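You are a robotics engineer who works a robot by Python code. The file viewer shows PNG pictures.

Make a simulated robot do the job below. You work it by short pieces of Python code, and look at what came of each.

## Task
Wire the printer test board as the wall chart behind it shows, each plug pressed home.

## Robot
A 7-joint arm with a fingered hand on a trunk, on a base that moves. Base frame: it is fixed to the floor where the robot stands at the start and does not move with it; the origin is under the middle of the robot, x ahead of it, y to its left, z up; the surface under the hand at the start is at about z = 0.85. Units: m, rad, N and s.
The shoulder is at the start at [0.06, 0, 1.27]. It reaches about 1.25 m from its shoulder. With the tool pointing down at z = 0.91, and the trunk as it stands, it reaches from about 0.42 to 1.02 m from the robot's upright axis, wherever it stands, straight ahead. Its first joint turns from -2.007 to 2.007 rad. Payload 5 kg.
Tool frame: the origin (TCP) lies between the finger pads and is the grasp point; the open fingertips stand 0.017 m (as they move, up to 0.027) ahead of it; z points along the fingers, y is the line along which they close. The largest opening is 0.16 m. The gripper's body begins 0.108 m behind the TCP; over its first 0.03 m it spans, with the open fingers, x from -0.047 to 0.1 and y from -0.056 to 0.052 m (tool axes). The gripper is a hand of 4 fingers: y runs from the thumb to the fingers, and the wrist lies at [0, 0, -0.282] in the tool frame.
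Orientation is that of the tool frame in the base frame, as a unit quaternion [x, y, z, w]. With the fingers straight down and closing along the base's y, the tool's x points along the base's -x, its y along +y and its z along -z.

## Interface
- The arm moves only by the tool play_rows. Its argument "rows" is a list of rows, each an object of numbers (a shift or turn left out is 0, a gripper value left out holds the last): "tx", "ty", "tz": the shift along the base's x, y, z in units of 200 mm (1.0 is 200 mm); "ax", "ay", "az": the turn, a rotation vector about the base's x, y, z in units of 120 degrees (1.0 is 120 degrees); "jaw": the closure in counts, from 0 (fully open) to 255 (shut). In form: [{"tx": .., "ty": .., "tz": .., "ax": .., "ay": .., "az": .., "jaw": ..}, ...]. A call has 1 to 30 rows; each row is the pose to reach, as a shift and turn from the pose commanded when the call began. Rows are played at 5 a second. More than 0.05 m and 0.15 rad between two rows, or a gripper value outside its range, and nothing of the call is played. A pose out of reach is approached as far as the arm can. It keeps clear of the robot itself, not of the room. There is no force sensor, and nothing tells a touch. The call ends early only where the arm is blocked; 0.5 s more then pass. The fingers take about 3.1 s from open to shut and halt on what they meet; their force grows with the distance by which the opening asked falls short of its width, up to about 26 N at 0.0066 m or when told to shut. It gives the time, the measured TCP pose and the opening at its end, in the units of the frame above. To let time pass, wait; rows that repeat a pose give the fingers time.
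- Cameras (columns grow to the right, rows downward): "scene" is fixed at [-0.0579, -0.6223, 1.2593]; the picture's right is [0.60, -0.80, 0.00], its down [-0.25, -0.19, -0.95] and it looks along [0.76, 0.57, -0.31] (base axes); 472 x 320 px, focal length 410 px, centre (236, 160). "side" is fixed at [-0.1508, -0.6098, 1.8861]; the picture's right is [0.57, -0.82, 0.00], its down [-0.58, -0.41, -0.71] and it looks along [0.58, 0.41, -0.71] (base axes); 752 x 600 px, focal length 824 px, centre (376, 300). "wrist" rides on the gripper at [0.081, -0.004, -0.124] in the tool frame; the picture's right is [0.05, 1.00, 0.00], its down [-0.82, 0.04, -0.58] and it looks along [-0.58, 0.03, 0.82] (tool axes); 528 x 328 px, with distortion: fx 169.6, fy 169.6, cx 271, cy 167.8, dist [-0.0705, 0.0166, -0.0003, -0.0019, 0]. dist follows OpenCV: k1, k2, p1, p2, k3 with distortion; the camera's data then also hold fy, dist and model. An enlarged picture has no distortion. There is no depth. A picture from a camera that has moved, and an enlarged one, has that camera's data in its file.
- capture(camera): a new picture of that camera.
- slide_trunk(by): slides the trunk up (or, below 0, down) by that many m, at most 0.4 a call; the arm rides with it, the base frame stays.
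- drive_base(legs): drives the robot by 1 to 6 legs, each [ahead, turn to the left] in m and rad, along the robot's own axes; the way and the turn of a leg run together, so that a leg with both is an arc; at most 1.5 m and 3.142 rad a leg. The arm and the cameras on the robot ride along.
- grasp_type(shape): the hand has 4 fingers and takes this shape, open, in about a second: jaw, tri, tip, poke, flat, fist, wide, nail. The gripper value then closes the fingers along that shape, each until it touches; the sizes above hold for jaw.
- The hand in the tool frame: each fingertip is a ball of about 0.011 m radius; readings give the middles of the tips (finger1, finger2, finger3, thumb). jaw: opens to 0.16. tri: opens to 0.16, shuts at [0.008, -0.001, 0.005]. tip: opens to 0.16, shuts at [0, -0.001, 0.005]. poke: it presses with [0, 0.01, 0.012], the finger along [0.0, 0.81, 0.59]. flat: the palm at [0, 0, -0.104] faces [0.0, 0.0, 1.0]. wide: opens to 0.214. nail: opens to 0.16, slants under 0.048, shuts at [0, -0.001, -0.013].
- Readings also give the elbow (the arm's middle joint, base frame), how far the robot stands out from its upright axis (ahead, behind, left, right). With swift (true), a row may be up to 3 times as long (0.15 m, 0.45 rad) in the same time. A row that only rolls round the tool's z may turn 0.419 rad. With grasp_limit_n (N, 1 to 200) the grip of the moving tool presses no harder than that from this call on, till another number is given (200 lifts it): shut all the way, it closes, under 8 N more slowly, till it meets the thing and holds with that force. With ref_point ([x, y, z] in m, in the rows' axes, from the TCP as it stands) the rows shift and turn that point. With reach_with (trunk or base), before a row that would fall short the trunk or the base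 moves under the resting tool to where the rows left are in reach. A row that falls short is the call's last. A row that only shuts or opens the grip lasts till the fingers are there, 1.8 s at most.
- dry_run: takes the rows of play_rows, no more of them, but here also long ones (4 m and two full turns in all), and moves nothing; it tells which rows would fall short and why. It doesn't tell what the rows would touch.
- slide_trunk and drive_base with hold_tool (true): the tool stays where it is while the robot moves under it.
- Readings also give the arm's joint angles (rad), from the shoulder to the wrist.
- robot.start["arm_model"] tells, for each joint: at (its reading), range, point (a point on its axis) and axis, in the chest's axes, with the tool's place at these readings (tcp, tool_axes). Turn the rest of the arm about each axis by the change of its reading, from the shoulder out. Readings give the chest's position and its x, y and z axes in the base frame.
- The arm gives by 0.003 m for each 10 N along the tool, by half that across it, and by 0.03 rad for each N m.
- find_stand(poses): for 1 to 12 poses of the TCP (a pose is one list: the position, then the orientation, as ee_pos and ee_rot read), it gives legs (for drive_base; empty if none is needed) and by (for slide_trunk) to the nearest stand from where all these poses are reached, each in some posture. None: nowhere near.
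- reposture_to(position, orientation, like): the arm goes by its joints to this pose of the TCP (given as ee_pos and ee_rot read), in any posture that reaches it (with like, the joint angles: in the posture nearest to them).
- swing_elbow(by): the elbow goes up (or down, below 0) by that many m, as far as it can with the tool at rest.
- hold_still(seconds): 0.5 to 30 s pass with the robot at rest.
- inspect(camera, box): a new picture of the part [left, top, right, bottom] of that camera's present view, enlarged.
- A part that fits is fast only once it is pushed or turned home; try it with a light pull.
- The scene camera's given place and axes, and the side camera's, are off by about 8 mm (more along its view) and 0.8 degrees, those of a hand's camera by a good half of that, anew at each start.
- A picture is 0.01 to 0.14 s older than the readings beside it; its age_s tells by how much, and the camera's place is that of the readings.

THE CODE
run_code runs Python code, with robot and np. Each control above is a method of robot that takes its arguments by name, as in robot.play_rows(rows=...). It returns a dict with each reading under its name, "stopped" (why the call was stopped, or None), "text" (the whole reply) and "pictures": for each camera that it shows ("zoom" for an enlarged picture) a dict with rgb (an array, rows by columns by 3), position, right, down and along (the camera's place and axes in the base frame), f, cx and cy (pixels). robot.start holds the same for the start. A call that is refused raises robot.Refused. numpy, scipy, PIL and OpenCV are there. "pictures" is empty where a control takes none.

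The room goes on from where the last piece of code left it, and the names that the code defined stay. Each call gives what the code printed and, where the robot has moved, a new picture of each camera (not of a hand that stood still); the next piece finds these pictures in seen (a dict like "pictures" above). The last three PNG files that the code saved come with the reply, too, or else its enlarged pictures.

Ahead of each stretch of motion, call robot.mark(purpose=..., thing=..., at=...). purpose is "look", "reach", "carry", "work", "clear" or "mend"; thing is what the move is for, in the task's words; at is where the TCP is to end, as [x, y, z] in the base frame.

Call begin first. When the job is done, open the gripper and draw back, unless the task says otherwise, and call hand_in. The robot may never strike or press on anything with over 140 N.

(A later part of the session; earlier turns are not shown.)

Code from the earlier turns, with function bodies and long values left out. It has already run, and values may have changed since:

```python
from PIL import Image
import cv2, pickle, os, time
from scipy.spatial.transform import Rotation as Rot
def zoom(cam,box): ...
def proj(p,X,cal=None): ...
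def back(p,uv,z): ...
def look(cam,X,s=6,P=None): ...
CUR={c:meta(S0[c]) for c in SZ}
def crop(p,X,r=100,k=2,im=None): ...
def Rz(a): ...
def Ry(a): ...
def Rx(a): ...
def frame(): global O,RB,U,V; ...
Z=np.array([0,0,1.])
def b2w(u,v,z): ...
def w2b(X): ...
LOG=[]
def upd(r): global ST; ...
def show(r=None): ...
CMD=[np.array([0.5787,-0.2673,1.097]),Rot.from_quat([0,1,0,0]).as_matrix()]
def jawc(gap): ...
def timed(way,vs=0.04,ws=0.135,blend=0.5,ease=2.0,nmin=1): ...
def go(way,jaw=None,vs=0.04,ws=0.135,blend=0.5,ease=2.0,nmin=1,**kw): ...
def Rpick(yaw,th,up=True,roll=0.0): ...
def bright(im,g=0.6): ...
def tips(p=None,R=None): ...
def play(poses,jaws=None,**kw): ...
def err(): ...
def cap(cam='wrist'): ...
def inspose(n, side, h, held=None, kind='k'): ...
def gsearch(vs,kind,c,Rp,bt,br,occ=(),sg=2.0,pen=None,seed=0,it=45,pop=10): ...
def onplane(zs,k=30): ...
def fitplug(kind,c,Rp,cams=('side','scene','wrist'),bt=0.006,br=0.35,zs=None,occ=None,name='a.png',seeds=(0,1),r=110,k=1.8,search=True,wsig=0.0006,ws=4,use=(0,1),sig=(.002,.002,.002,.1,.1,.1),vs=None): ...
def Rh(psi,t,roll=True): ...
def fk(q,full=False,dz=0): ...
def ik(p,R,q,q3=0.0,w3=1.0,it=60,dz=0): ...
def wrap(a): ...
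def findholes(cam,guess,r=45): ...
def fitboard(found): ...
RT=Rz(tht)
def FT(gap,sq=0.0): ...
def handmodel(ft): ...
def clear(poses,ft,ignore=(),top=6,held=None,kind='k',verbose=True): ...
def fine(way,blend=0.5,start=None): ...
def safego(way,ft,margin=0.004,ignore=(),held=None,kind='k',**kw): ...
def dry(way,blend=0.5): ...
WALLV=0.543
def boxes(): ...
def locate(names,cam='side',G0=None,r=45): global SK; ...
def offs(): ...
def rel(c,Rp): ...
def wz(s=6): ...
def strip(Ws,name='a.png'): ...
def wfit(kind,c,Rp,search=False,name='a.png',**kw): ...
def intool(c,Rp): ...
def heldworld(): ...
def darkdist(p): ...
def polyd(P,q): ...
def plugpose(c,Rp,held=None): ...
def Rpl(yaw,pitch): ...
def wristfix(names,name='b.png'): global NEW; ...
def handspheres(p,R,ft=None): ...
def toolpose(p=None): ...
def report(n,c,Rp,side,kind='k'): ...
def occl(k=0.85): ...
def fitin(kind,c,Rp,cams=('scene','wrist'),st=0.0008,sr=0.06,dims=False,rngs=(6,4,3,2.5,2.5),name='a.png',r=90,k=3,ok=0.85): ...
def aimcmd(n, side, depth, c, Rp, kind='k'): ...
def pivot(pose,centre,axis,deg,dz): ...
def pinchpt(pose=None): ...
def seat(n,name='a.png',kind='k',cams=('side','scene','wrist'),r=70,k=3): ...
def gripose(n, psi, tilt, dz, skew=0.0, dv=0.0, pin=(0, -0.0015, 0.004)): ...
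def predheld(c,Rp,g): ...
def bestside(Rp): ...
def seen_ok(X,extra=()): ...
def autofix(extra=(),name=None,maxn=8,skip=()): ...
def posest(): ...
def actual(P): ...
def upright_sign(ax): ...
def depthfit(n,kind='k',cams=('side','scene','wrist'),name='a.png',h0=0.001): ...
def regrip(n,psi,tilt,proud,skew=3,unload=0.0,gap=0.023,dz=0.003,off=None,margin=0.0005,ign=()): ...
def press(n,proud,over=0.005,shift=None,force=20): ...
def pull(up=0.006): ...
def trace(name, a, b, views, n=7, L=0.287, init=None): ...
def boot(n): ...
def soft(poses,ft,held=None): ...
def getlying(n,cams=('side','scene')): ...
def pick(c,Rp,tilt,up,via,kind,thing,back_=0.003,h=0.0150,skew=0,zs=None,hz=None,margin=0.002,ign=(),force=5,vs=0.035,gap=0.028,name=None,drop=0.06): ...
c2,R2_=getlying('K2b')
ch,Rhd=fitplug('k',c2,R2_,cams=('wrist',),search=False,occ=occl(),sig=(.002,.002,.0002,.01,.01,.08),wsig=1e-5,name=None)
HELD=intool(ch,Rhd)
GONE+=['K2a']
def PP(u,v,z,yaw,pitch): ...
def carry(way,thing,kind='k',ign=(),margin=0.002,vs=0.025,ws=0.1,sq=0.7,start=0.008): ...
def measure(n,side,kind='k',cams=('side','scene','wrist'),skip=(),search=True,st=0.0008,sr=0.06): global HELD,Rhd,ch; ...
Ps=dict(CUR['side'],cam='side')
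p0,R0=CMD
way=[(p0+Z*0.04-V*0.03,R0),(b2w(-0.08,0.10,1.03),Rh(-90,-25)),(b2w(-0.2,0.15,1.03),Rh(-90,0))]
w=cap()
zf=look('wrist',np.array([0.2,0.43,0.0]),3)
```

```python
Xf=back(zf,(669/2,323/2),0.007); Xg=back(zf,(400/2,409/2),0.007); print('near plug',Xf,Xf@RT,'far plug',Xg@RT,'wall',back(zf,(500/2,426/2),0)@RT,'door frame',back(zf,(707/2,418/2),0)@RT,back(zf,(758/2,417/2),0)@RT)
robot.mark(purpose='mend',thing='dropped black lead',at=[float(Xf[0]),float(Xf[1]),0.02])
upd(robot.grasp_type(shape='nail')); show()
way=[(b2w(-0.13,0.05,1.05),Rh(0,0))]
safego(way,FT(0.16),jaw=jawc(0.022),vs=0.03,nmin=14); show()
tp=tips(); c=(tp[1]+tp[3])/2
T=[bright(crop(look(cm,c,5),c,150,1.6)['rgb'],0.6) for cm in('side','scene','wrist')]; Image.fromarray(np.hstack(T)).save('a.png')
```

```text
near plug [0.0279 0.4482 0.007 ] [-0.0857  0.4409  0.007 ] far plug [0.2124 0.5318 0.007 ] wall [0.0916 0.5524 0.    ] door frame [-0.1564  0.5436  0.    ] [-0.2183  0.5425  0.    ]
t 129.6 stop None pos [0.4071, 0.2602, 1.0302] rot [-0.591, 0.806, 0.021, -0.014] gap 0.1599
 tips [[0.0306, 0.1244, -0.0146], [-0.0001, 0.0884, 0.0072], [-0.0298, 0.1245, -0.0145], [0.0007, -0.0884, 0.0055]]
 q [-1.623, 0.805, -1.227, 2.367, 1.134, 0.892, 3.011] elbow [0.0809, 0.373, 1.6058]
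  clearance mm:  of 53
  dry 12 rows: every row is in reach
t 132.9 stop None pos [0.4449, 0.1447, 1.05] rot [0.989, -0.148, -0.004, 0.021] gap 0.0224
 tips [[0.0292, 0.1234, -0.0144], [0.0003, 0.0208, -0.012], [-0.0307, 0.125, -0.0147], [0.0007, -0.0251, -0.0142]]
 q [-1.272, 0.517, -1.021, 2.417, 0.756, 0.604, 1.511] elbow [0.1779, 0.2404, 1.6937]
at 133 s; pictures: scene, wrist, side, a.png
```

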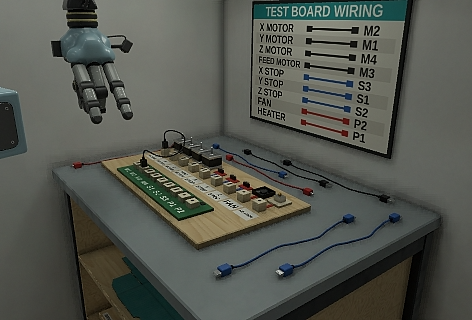

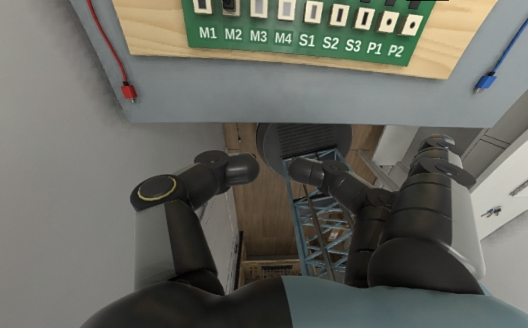

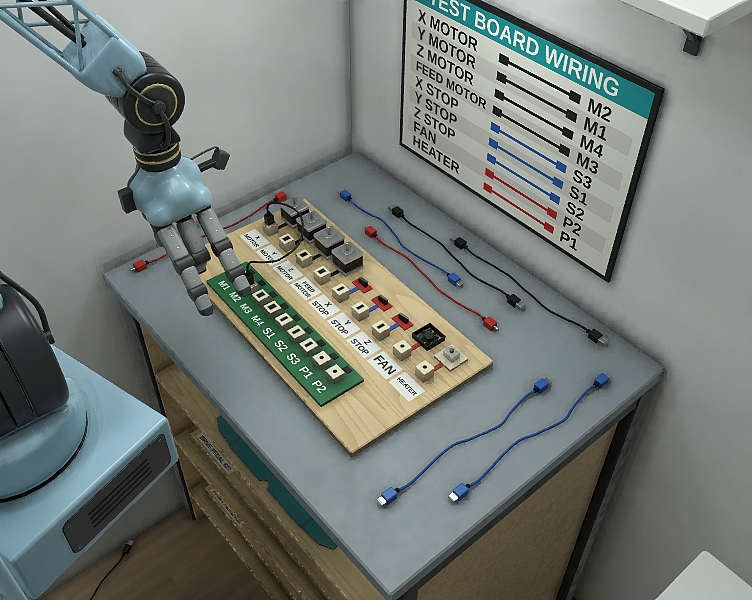

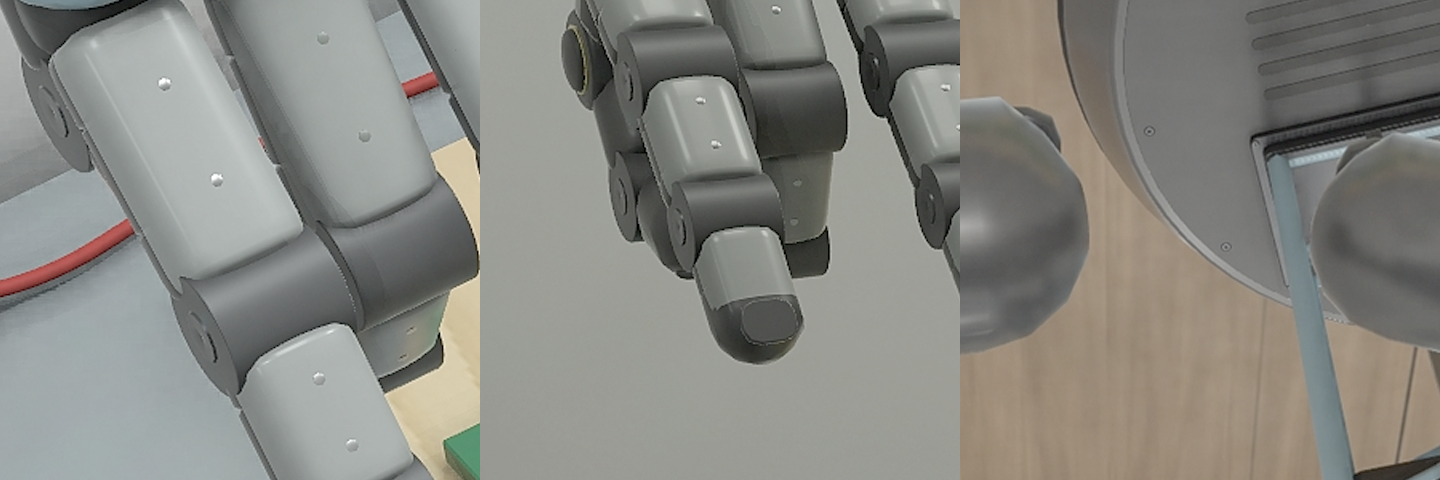

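```python
import inspect as _i
from PIL import Image
for c in ['side','scene','wrist']:
    p=cap(c); Image.fromarray(p['rgb']).resize((p['rgb'].shape[1]*2,p['rgb'].shape[0]*2),Image.LANCZOS).save(f'/tmp/now_{c}.png')
print({k:v for k,v in ST.items() if k not in('pictures','text')})
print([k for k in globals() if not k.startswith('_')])
print(robot.start['arm_model'])
```

```text
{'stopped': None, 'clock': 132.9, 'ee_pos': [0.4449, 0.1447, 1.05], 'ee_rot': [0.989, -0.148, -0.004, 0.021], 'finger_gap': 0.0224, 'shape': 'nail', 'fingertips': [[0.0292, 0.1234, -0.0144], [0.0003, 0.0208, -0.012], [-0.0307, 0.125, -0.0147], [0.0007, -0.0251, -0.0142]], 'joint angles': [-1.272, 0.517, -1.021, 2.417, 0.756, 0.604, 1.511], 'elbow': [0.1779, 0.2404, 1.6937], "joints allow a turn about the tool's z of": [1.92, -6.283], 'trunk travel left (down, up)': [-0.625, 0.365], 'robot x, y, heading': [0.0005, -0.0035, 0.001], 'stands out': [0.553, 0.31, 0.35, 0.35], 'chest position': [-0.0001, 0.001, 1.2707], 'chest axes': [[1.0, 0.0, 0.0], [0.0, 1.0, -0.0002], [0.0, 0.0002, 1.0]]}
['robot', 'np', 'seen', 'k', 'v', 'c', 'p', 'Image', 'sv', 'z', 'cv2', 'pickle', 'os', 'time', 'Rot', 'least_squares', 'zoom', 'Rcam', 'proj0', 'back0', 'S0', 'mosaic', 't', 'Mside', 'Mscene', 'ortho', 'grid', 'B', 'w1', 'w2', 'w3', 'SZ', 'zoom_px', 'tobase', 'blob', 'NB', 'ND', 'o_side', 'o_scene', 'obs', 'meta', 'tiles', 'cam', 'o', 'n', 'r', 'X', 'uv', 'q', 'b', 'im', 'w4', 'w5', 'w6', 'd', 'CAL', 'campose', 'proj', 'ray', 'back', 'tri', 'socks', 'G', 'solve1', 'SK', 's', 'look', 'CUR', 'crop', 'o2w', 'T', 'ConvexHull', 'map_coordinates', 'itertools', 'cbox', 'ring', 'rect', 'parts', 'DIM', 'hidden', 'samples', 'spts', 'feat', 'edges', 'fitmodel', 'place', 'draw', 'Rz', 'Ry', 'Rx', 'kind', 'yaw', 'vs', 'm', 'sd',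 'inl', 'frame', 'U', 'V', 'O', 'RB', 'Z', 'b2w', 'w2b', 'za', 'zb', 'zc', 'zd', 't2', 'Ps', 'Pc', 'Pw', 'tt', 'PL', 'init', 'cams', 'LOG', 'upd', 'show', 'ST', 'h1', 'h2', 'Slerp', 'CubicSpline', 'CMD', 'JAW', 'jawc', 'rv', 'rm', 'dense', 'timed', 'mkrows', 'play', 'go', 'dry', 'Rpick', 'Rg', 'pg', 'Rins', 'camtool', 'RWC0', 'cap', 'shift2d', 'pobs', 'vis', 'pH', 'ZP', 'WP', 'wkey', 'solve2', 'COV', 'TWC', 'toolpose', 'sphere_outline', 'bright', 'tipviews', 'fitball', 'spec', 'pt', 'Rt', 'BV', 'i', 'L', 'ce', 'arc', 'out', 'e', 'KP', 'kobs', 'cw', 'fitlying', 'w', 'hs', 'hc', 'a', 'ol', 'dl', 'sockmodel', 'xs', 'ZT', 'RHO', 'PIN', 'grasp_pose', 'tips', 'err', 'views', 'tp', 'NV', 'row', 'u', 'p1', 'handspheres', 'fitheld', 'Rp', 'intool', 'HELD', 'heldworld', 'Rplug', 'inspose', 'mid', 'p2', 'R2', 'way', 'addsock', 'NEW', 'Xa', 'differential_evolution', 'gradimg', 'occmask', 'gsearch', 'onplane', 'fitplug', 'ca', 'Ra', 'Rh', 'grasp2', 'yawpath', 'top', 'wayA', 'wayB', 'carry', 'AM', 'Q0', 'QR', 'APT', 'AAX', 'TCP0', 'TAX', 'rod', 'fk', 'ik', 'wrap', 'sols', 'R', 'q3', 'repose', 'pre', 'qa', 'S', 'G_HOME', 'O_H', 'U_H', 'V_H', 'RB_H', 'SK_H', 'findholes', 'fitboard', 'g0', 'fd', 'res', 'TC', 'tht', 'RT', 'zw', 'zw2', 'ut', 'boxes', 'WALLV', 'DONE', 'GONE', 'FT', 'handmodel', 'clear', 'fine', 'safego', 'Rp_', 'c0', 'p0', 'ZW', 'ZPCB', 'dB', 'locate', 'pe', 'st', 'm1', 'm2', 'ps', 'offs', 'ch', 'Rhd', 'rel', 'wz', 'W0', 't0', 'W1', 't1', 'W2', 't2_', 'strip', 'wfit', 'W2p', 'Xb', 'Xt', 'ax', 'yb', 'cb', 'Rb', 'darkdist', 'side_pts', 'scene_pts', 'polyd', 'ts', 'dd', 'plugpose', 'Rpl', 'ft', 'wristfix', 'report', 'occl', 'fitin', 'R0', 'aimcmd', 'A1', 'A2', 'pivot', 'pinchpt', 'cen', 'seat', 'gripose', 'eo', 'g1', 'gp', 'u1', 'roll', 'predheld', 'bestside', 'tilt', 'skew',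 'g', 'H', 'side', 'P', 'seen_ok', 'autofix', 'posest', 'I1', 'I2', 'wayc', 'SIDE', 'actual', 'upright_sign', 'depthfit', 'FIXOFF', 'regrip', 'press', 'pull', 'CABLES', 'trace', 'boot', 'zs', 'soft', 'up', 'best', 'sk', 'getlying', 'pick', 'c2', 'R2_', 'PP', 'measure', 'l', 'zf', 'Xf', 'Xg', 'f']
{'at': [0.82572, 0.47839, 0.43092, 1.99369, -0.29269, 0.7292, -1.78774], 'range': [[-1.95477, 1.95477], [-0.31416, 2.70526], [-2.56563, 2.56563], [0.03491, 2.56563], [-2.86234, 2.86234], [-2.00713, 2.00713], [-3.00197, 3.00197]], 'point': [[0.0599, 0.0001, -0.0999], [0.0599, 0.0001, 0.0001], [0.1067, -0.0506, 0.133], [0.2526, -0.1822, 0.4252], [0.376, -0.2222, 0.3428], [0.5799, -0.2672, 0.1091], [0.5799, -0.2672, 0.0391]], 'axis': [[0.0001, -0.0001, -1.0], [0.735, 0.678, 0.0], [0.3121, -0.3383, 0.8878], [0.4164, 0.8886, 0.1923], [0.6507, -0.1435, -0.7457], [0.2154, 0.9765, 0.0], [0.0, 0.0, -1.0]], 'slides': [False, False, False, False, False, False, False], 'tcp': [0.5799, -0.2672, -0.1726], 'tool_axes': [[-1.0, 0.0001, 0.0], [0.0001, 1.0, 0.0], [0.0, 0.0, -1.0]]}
at 133 s; pictures: now_side.png, now_scene.png, now_wrist.png
```

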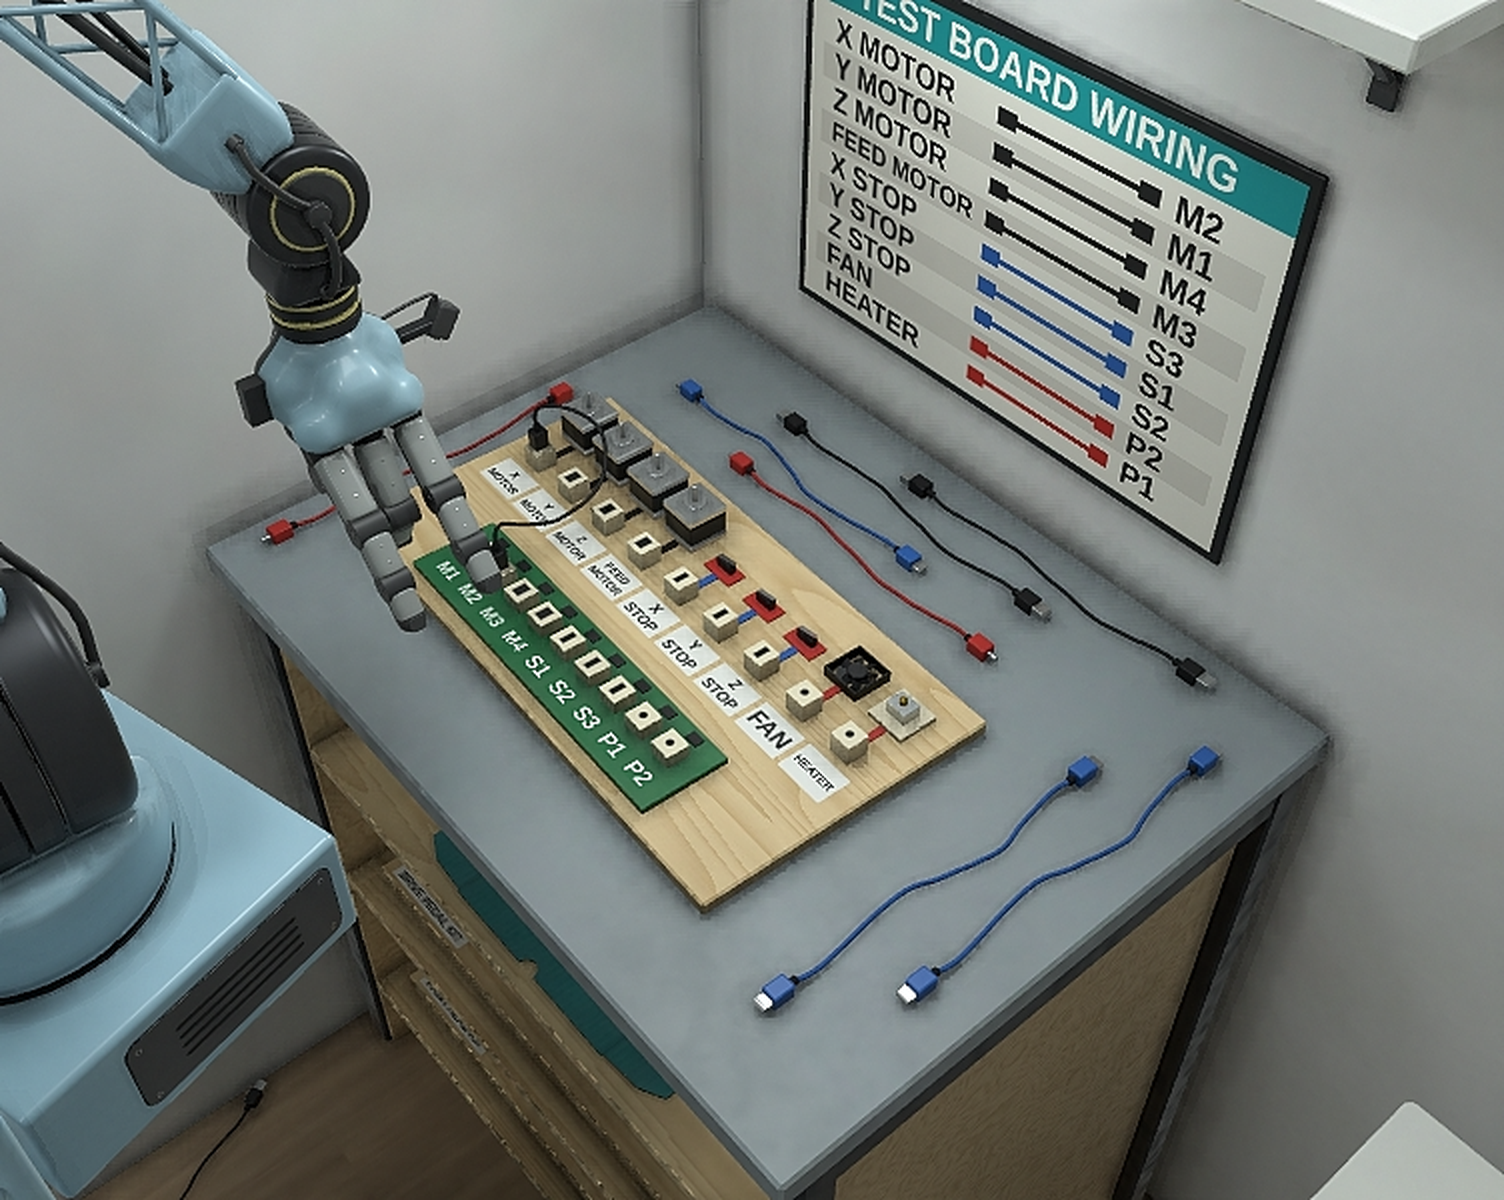

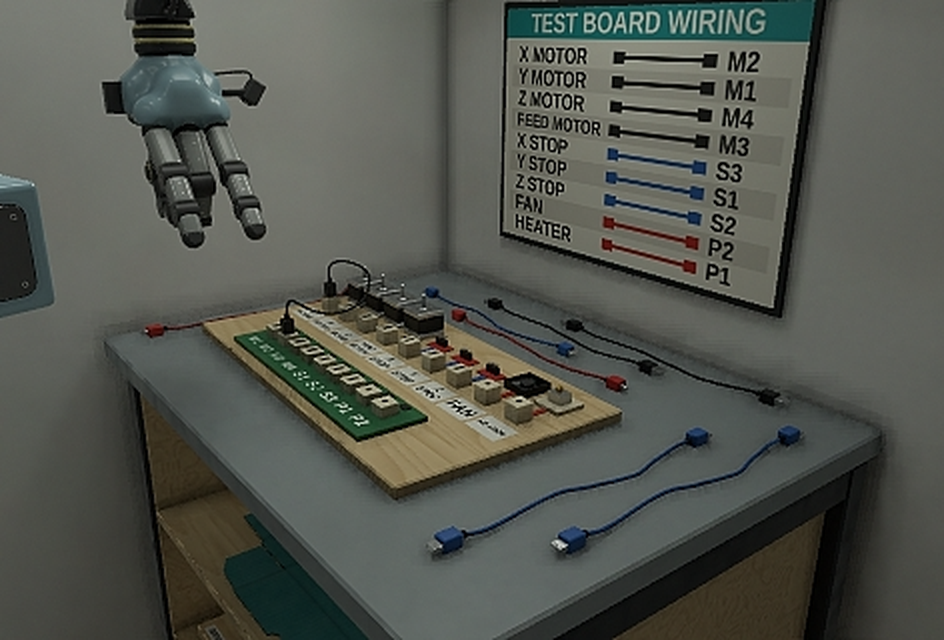

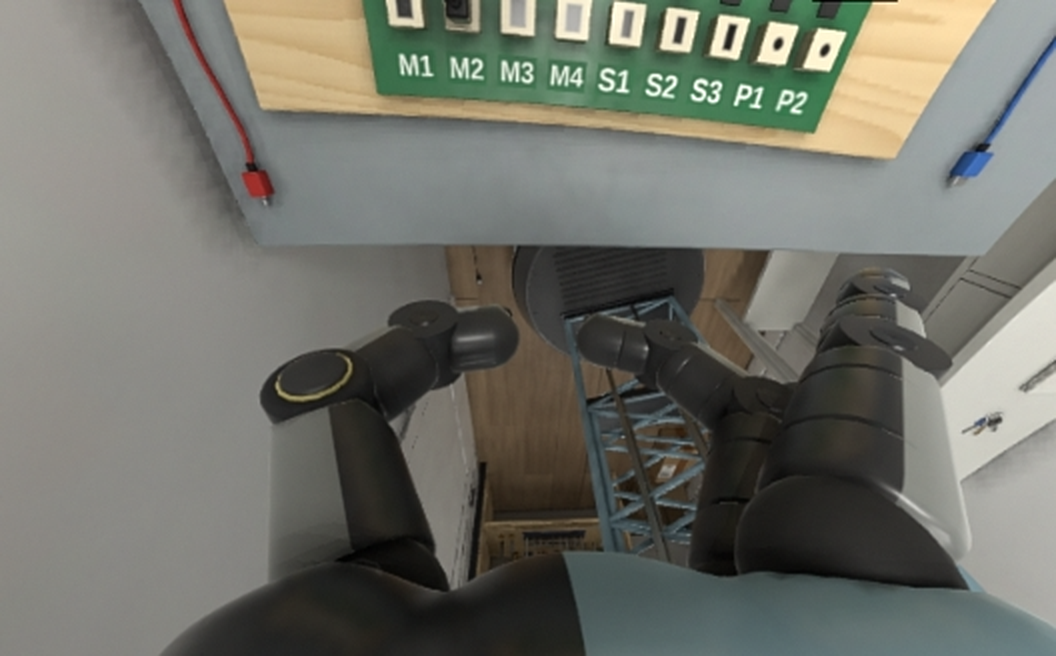

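```python
print(Xf,RT.T@Xf,WALLV)
yawT=np.arctan2(RT[1,0],RT[0,0])
Rfl=Rpick(yawT,0.0,True)
for back_,dn in [(0.40,0.4),(0.45,0.4),(0.5,0.4),(0.45,0.55)]:
    sh=np.array([back_,0,dn])
    for q3 in (-1.0,-0.5,0,0.5):
        q=np.array(ST['joint angles']); 
        for f in np.linspace(0,1,8)[1:]:
            tgt=CMD[0]*(1-f)+f*(Xf+sh); q,e=ik(tgt,Rfl,q,q3=ST['joint angles'][2]*(1-f)+q3*f)
        p,R,P,A=fk(q,True); el=P[3]-sh
        print(back_,dn,q3,'q',q.round(2),'e %.4f'%e,'elbow',el.round(2),'Vt %.2f'%(RT.T@el)[1])
```

```text
[0.0279 0.4482 0.007 ] [-0.0857  0.4409  0.007 ] 0.543
0.4 0.4 -1.0 q [-1.64  2.15 -1.    1.28  2.09  0.94  1.83] e 0.0000 elbow [-0.33  0.41  0.58] Vt 0.31
0.4 0.4 -0.5 q [-1.28  1.85 -0.5   1.28  1.62  0.48  1.63] e 0.0000 elbow [-0.19  0.45  0.7 ] Vt 0.38
0.4 0.4 0 q [-0.88  1.74  0.    1.28  0.    0.11  2.71] e 0.0000 elbow [-0.03  0.38  0.74] Vt 0.35
0.4 0.4 0.5 q [-0.48  1.85  0.5   1.28  4.67  0.48 -2.5 ] e 0.0000 elbow [0.07 0.24 0.7 ] Vt 0.25
0.45 0.4 -1.0 q [-1.49  2.12 -1.    1.19  1.98  0.9   1.82] e 0.0000 elbow [-0.32  0.41  0.59] Vt 0.32
0.45 0.4 -0.5 q [-1.18  1.85 -0.5   1.19  1.45  0.48  1.73] e 0.0000 elbow [-0.19  0.43  0.69] Vt 0.36
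0.45 0.4 0 q [-0.82  1.76 -0.    1.19  0.    0.19  2.64] e 0.0000 elbow [-0.06  0.35  0.73] Vt 0.33
0.45 0.4 0.5 q [-0.46  1.85  0.5   1.19  1.69 -0.48  0.42] e 0.0000 elbow [0.02 0.23 0.69] Vt 0.22
0.5 0.4 -1.0 q [-1.35  2.1  -1.    1.07  1.86  0.86  1.84] e 0.0000 elbow [-0.31  0.4   0.6 ] Vt 0.31
0.5 0.4 -0.5 q [-1.08  1.87 -0.5   1.07  1.27  0.5   1.84] e 0.0000 elbow [-0.2   0.4   0.69] Vt 0.34
0.5 0.4 0 q [-0.76  1.79  0.    1.07  0.    0.28  2.59] e 0.0000 elbow [-0.09  0.33  0.72] Vt 0.30
0.5 0.4 0.5 q [-0.44  1.87  0.5   1.07  1.88 -0.5   0.19] e 0.0000 elbow [-0.03  0.22  0.69] Vt 0.20
0.45 0.55 -1.0 q [-1.58  1.89 -1.    1.54  1.93  1.02  1.67] e 0.0000 elbow [-0.36  0.47  0.54] Vt 0.36
0.45 0.55 -0.5 q [-1.22  1.55 -0.5   1.54  1.48  0.5   1.57] e 0.0000 elbow [-0.2   0.46  0.69] Vt 0.40
0.45 0.55 0 q [-0.82  1.45  0.    1.54  0.    0.15  2.64] e 0.0000 elbow [-0.05  0.37  0.74] Vt 0.34
0.45 0.55 0.5 q [-0.41  1.55  0.5   1.54 -1.48  0.5   3.72] e 0.0000 elbow [0.06 0.22 0.69] Vt 0.23
at 133 s; pictures: none, as the robot has not moved
```

```python
P=dict(CUR['wrist'],cam='wrist')
for nm,uv in dict(crate_l=(243,260),crate_r=(298,259),leg=(358,152),leg2=(385,183),white=(382,126),thing=(333,234),wall=(240,232)).items():
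    print(nm,back(P,np.array(uv,float),0.0).round(2))
z=zoom('wrist',[220,115,420,290]); Image.fromarray(bright(z['rgb'],0.7)).resize((1200,1050),Image.LANCZOS).save('a.png')
```

```text
crate_l [-1.71  1.02  0.  ]
crate_r [-1.92  0.29  0.  ]
leg [-0.33 -0.44  0.  ]
leg2 [-0.76 -0.71  0.  ]
white [-0.15 -0.6   0.  ]
thing [-1.46 -0.21  0.  ]
wall [-1.09  0.85  0.  ]
at 133 s; pictures: a.png
```

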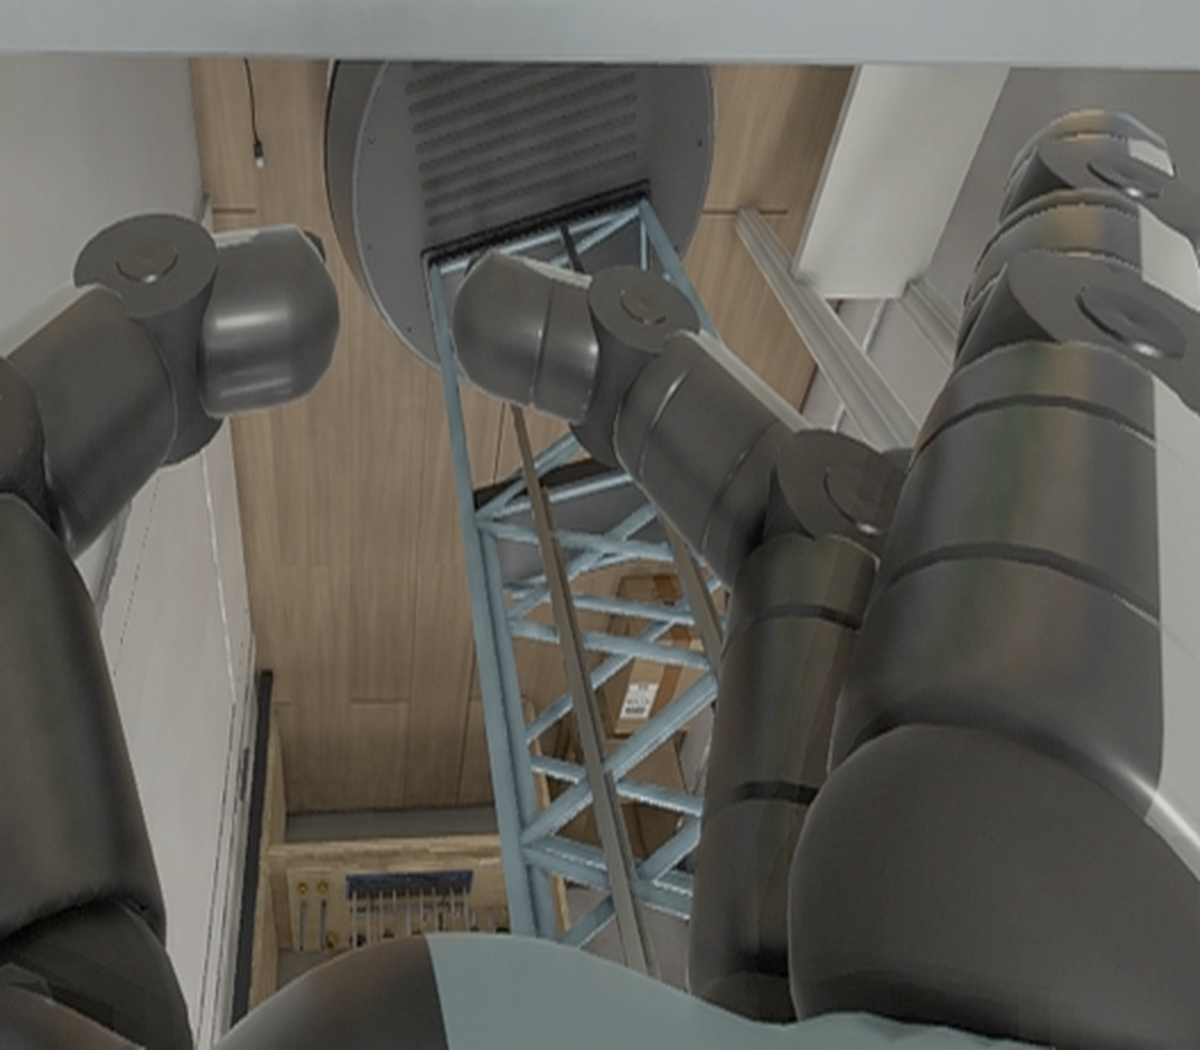

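```python
z=zoom('wrist',[340,100,528,328]); im=bright(z['rgb'],0.8); print(im.shape); Image.fromarray(im).resize((940,1140),Image.LANCZOS).save('a.png')
for uv in [(476,205),(528,148),(480,245),(528,190),(440,270)]:
    print(uv,[back(P,np.array(uv,float),h).round(2).tolist() for h in (0.5,0.75,0.9)])
```

```text
(328, 528, 3)
(476, 205) [[-0.56, -0.95, 0.5], [-0.16, -0.55, 0.75], [0.08, -0.31, 0.9]]
(528, 148) [[-0.16, -1.01, 0.5], [0.09, -0.59, 0.75], [0.25, -0.33, 0.9]]
(480, 245) [[-1.12, -1.21, 0.5], [-0.51, -0.71, 0.75], [-0.14, -0.41, 0.9]]
(528, 190) [[-0.51, -1.2, 0.5], [-0.12, -0.71, 0.75], [0.11, -0.41, 0.9]]
(440, 270) [[-1.52, -1.03, 0.5], [-0.76, -0.6, 0.75], [-0.3, -0.34, 0.9]]
at 133 s; pictures: a.png
```

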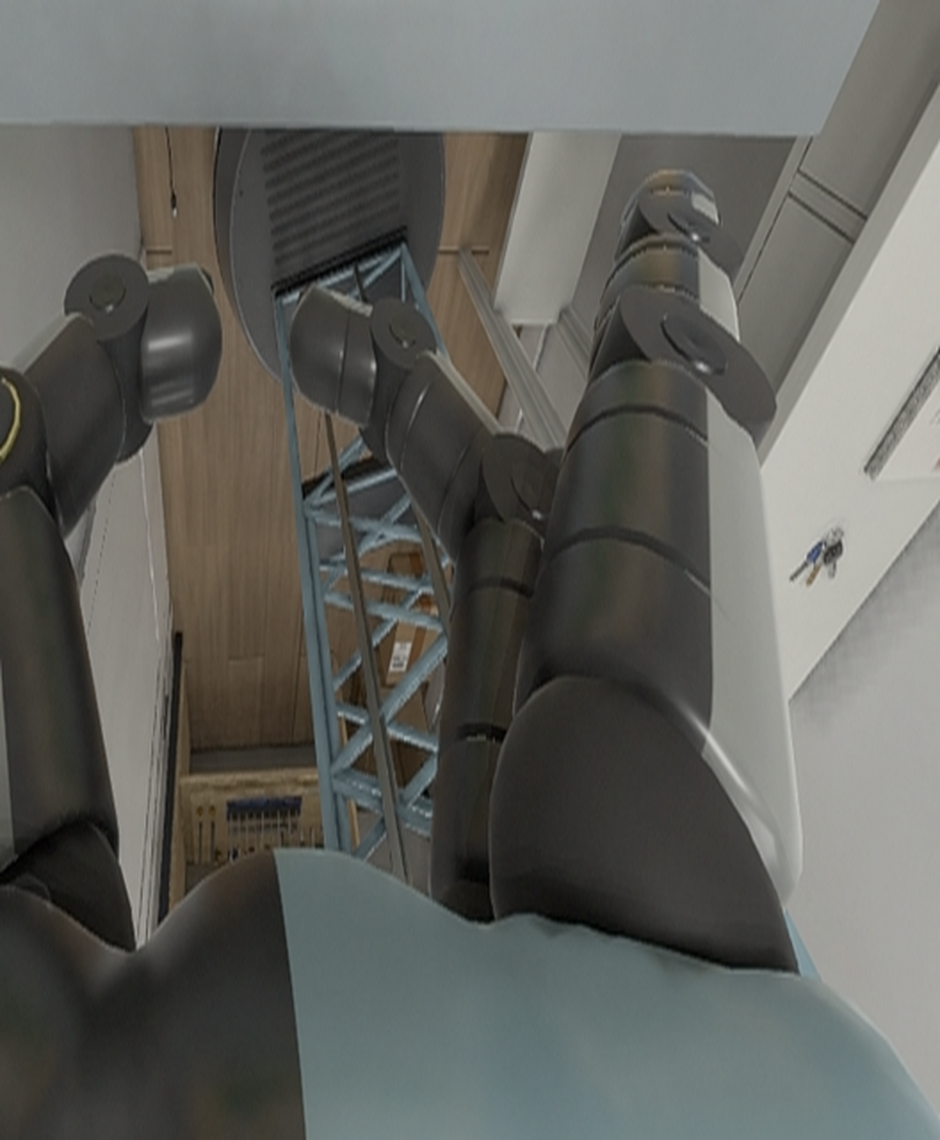

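```python
def sync(R=None):
    global CMD
    cap(); pf,Rf=fk(ST['joint angles']); pc,Rc=toolpose(); pe=np.array(ST['ee_pos']); Re=Rot.from_quat(ST['ee_rot']).as_matrix()
    CMD=[(pe+pc)/2,Rot.from_matrix([Re,Rc]).mean().as_matrix() if R is None else R]
    print('base',ST['robot x, y, heading'],'trunk',ST['trunk travel left (down, up)'],'ee',pe,'cam',pc.round(4),'fk',pf.round(4),'stands',ST['stands out'])
robot.mark(purpose='mend',thing='black lead that fell on the floor',at=[0.028,0.448,0.004])
r=upd(robot.drive_base(legs=[[-0.43,0.0]])); print(r['text'][:300]); show(); sync()
if not r['stopped']:
    r=upd(robot.slide_trunk(by=-0.4)); show(); sync()
```

```text
clock: 135.6
ee_pos: [0.012, 0.1445, 1.0499]
ee_rot: [0.988, -0.151, -0.005, 0.022]
finger_gap: 0.0223
shape: nail
fingertips: [[0.0303, 0.1248, -0.0145], [0.0003, 0.0208, -0.012], [-0.0307, 0.125, -0.0147], [0.0, -0.0239, -0.0138]]
joint angles: [-1.272, 0.517, -1.023, 2.416, 0.756, 0.604, 1.513]
e
t 135.6 stop None pos [0.012, 0.1445, 1.0499] rot [0.988, -0.151, -0.005, 0.022] gap 0.0223
 tips [[0.0303, 0.1248, -0.0145], [0.0003, 0.0208, -0.012], [-0.0307, 0.125, -0.0147], [0.0, -0.0239, -0.0138]]
 q [-1.272, 0.517, -1.023, 2.416, 0.756, 0.604, 1.513] elbow [-0.2598, 0.2476, 1.6915]
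base [-0.4365, -0.0015, 0.002] trunk [-0.625, 0.365] ee [0.012  0.1445 1.0499] cam [0.0105 0.1435 1.0498] fk [0.0114 0.1447 1.0497] stands [0.554, 0.31, 0.35, 0.35]
t 140.9 stop None pos [0.011, 0.1442, 0.6508] rot [0.988, -0.15, -0.005, 0.022] gap 0.0223
 tips [[0.0303, 0.1248, -0.0145], [0.0003, 0.0208, -0.012], [-0.0307, 0.125, -0.0147], [0.0, -0.0239, -0.0138]]
 q [-1.264, 0.52, -1.014, 2.416, 0.761, 0.6, 1.51] elbow [-0.2591, 0.2437, 1.2967]
base [-0.4362, -0.0015, 0.002] trunk [-0.225, 0.765] ee [0.011  0.1442 0.6508] cam [0.0115 0.1428 0.6502] fk [0.0125 0.1432 0.6502] stands [0.553, 0.31, 0.35, 0.35]
at 141 s; pictures: scene, wrist, side
```

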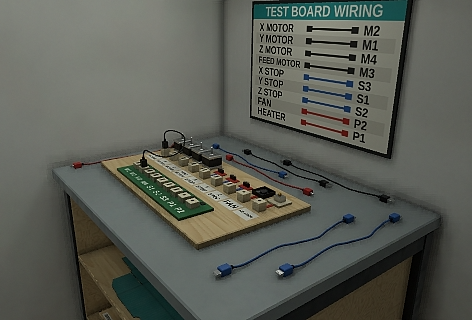

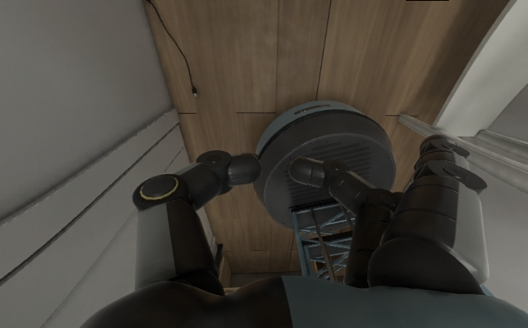

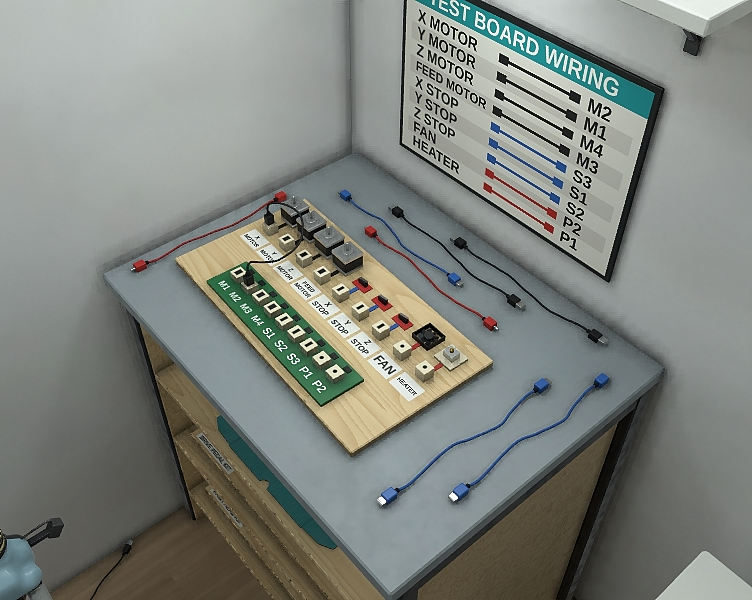

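```python
F0=look('wrist',Xf,6); q=crop(F0,Xf,100,4); Image.fromarray(bright(q['rgb'],0.6)).save('a.png'); print(proj(q,Xf))
for uv in [(178,112),(150,20),(178,125)]: print(RT.T@back(dict(CUR['wrist'],cam='wrist'),np.array(uv,float),0))
Qf0=q
```

```text
[[400. 400.]]
[-0.1821  0.5313  0.    ]
[0.1282 0.5308 0.    ]
[-0.2423  0.5494  0.    ]
at 141 s; pictures: a.png
```

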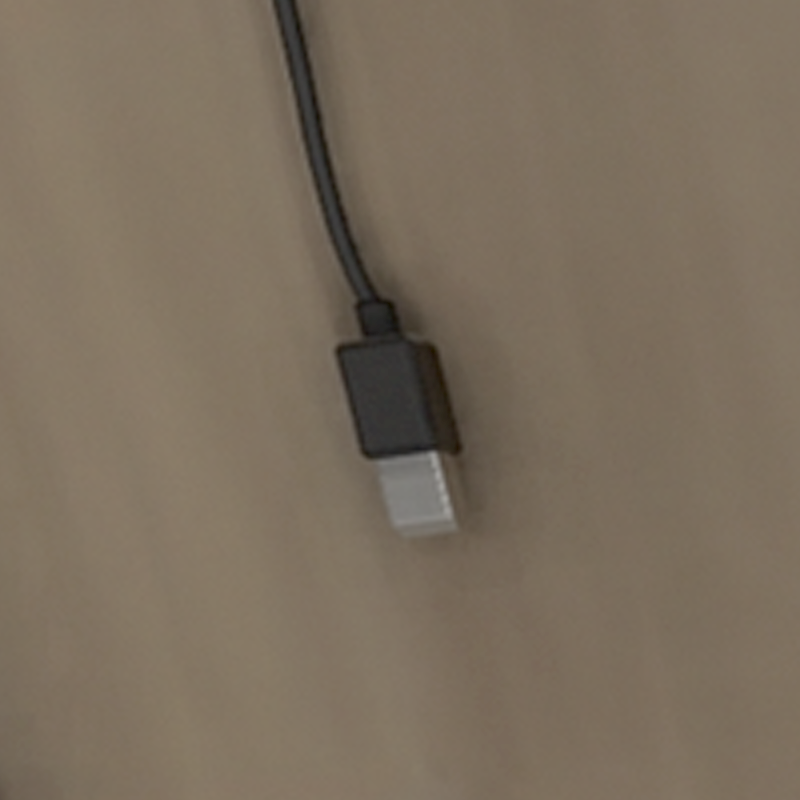

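```python
cf,Rf_=fitplug('k',np.array([Xf[0],Xf[1],0.0067]),Rz(yawT+np.pi),cams=('wrist',),bt=(0.005,0.005,0.0001),br=(0.02,0.02,0.3),occ=[],ws=6,wsig=1e-5,sig=(.002,.002,.0001,.01,.01,.1),r=70,k=4,seeds=(0,))
print(cf,RT.T@cf,np.degrees(np.arctan2(Rf_[1,0],Rf_[0,0])),np.degrees(yawT))
yf=np.arctan2(-Rf_[1,0],-Rf_[0,0]); Rfl=Rpick(yf,0.0,True)
ph=np.array([cf[0],cf[1],0.10])
way=[(np.array([0.02,0.40,0.33]),Rfl),(ph,Rfl)]
clear(fine(way),np.array(ST['fingertips'])); r=dry(way); print(r['text'][:400])
```

```text
scores [np.float64(0.539)]
uvz [-0.617   0.2174  0.0068] yaw(board),pitch,roll [-175.5   -0.6   -0.9] low -0.0001 wcam [0. 0. 0.] sd [0.42 0.3  0.1 ] [0.6 0.6 1.8] [(37, 0.81)] 3s
[0.029  0.4482 0.0068] [-0.0845  0.4411  0.0068] 167.15189001050018 -14.55182039122838
  clearance mm: thumbPIP/leftwall 25.8@106, thumbprox/leftwall 28.1@106, thumbmid/leftwall 28.6@106 of 107
  dry 17 rows: every row is in reach
every row is in reach
fingertips at the last pose, as now bent (base frame): [[0.03, 0.32, 0.114], [0.024, 0.428, 0.111], [-0.028, 0.333, 0.114], [0.034, 0.472, 0.113]]
at 141 s; pictures: scene, wrist, side, a.png
```

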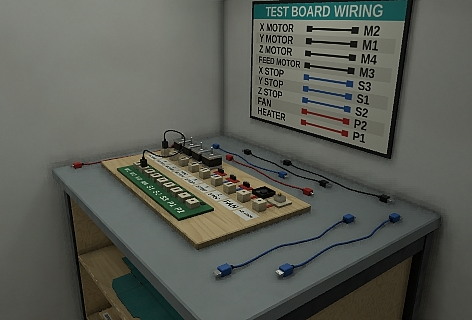

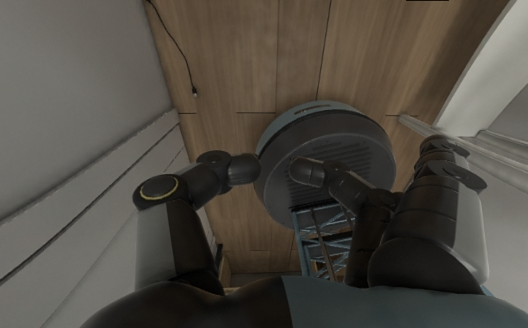

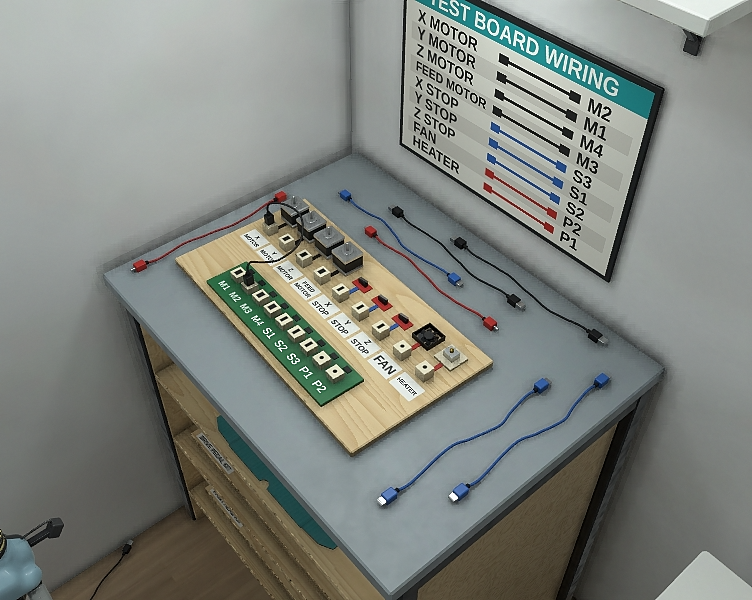

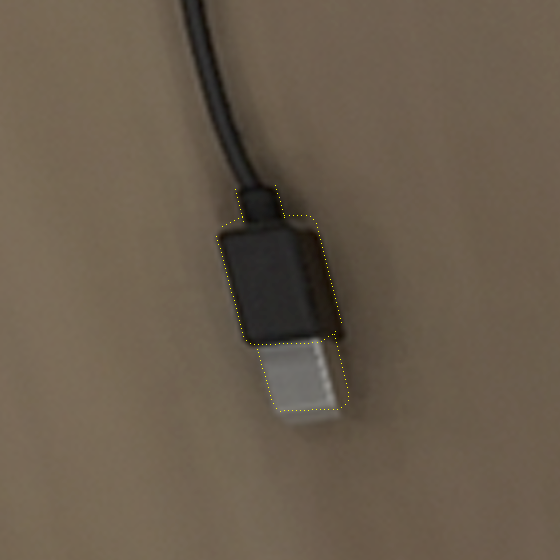

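```python
ph=np.array([cf[0]-0.002,cf[1]-0.004,0.07])
way=[(np.array([0.02,0.41,0.30]),Rfl),(ph,Rfl)]
r=dry(way); assert 'every' in r['text']
robot.mark(purpose='mend',thing='black lead that fell on the floor',at=ph.tolist())
go(way,jawc(0.026),vs=0.04,ease=3); show(); err()
F1=look('wrist',cf,5); q=crop(F1,cf,130,3); Image.fromarray(bright(q['rgb'],0.6)).save('a.png')
```

```text
dry 17 rows: every row is in reach
t 145.4 stop None pos [0.0272, 0.4429, 0.0697] rot [0.994, -0.113, 0.0, 0.003] gap 0.0249
 tips [[0.0303, 0.1248, -0.0145], [0.0002, 0.0225, -0.0122], [-0.0307, 0.125, -0.0147], [-0.0002, -0.0258, -0.0142]]
 q [-1.112, 1.66, -0.335, 1.401, 1.34, 0.339, 1.609] elbow [-0.1396, 0.4362, 0.7834]
 cam-derived - cmd (mm, board axes) [-0.59 -1.37 -0.6 ] deg [-0.29 -0.04 -0.02]  ee-cmd [ 0.55 -1.2  -0.3 ] [-0.34 -0.06 -0.12]
at 145 s; pictures: scene, wrist, side, a.png
```

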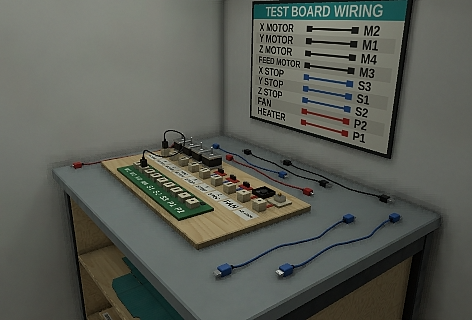

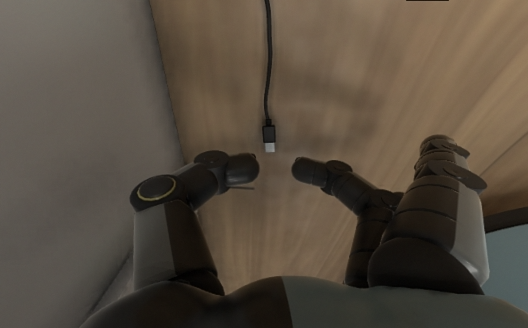

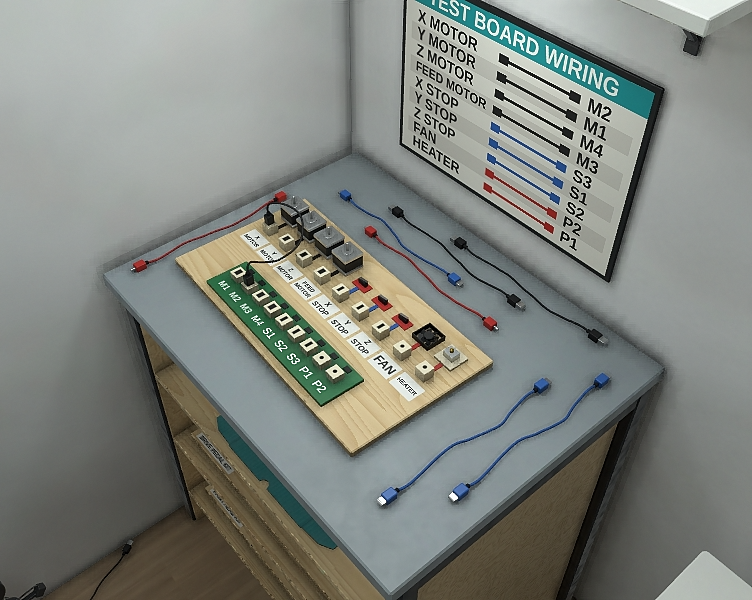

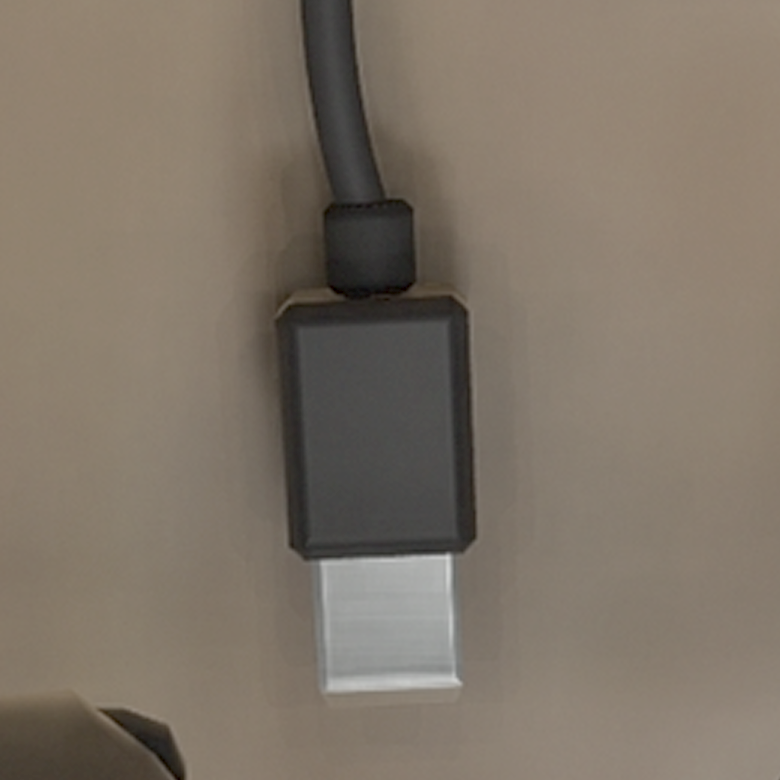

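```python
best=[]
for pit in (-10,-20,-28):
    R0=Rz(yf+np.pi)@Ry(np.radians(pit)); c0=np.array([cf[0]-0.001,cf[1],0.0067*np.cos(np.radians(pit))+0.009*np.sin(np.radians(-pit))])
    c,Rp,s=gsearch([F0,F1],'k',c0,R0,(0.004,0.004,0.003),(0.1,0.15,0.1),[],pen=onplane(0.0,10),seed=0)
    print(pit,c.round(4),Rot.from_matrix(Rp).as_euler('ZYX',degrees=True).round(1),round(s,3)); best.append((s,c,Rp))
s,c,Rp=max(best,key=lambda x:x[0])
cf2,Rf2=fitplug('k',c,Rp,vs=[F0,F1],search=False,occ=[],wsig=0.0005,r=110,k=3)
print(cf2.round(4),Rot.from_matrix(Rf2).as_euler('ZYX',degrees=True).round(1))
```

```text
-10 [0.0274 0.4494 0.0075] [172.9 -12.3  -0.3] 0.567
-20 [0.0275 0.4495 0.0079] [172.3 -12.8  -1.3] 0.567
-28 [0.0269 0.4493 0.0082] [173.2 -20.8  -0.1] 0.559
uvz [-0.619   0.2175  0.007 ] yaw(board),pitch,roll [-170.   -10.6   -0.3] low -0.0012 wcam [ 0.6 -0.2  0.1] sd [0.47 0.42 0.91] [2.2 1.1 0.4] [(37, 0.73), (128, 0.69)] 1s
[0.0271 0.4488 0.007 ] [172.7 -10.6  -0.3]
at 145 s; pictures: a.png
```

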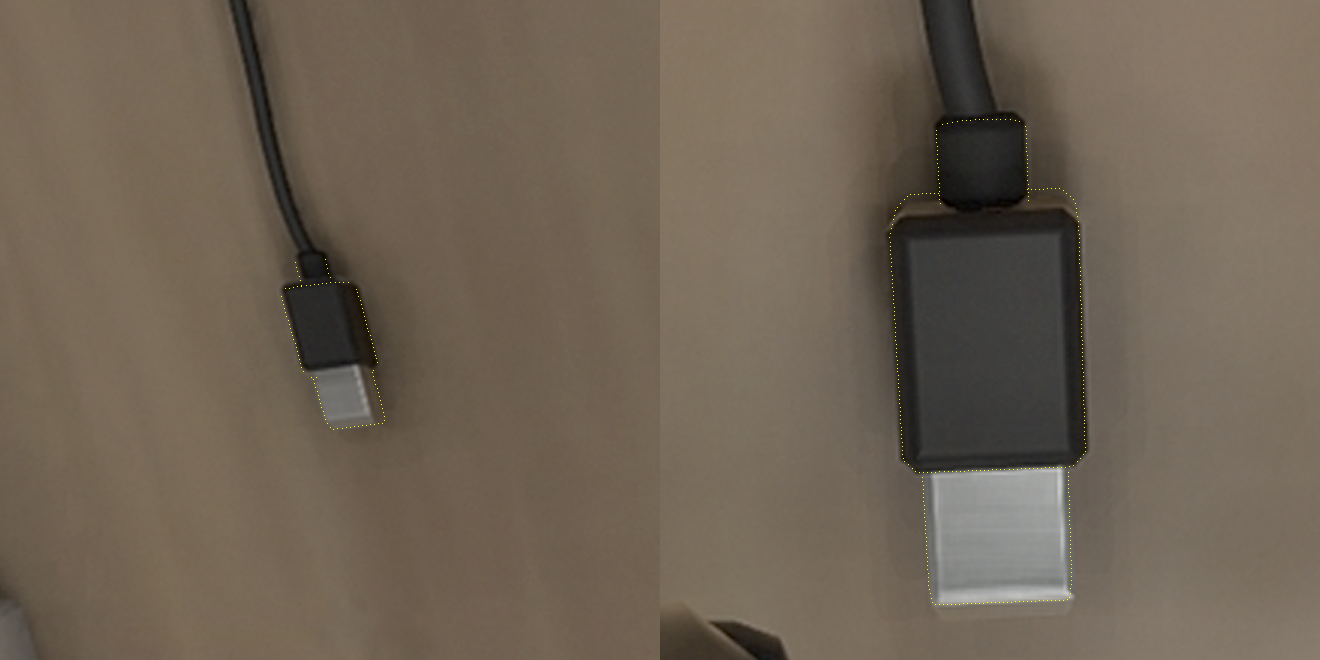

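```python
yf=np.radians(172.7-180); Rfl2=Rpick(yf,0.0,True)@Rx(-np.radians(0.8))
print('idle z rel',(Rfl2@np.array([0,0.125,-0.0145]))[2])
off=toolpose()[0]-CMD[0]; off=(off+posest())/2
a=Rf2[:,0].copy(); a[2]=0
pg=cf2-a*0.0015-Rfl2@np.array([0,-0.0007,0]); pg[2]=-0.0012; pgc=pg-off*[1,1,0.5]
print(pg,off,pgc)
ps=timed([tuple(CMD),(pgc+Z*0.03,Rfl2),(pgc+Z*0.008,Rfl2)],0.02,0.1,ease=1.5)+[(pgc+Z*0.003,Rfl2),(pgc+Z*0.0008,Rfl2),(pgc,Rfl2)]
play(ps,jawc(0.026)); show(); err()
W0=look('wrist',cf2,3); Image.fromarray(bright(W0['rgb'],0.55)).resize((1056,656),Image.LANCZOS).save('a.png')
print(np.round(tips(),4))
```

```text
idle z rel 0.016243859140528068
[ 0.0285  0.4479 -0.0012] [-0.0006 -0.0011 -0.0004] [ 0.0291  0.4491 -0.001 ]
t 146.1 stop None pos [0.0291, 0.446, 0.0565] rot [0.995, -0.096, 0.002, 0.003] gap 0.0249
 tips [[0.0303, 0.1248, -0.0145], [0.0002, 0.0225, -0.0122], [-0.0307, 0.125, -0.0147], [-0.0002, -0.0258, -0.0142]]
 q [-1.114, 1.689, -0.339, 1.361, 1.321, 0.342, 1.606] elbow [-0.1418, 0.4348, 0.7662]
 cam-derived - cmd (mm, board axes) [-1.5  -3.56 55.79] deg [ 0.58 -0.06 -3.58]  ee-cmd [ 0.95 -2.92 57.48] [ 0.51 -0.19 -3.72]
[[ 0.0327  0.3179  0.0699]
 [ 0.0225  0.424   0.0671]
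 [-0.0272  0.3292  0.0699]
 [ 0.0312  0.4716  0.0689]]
at 146 s; pictures: scene, wrist, side, a.png
```

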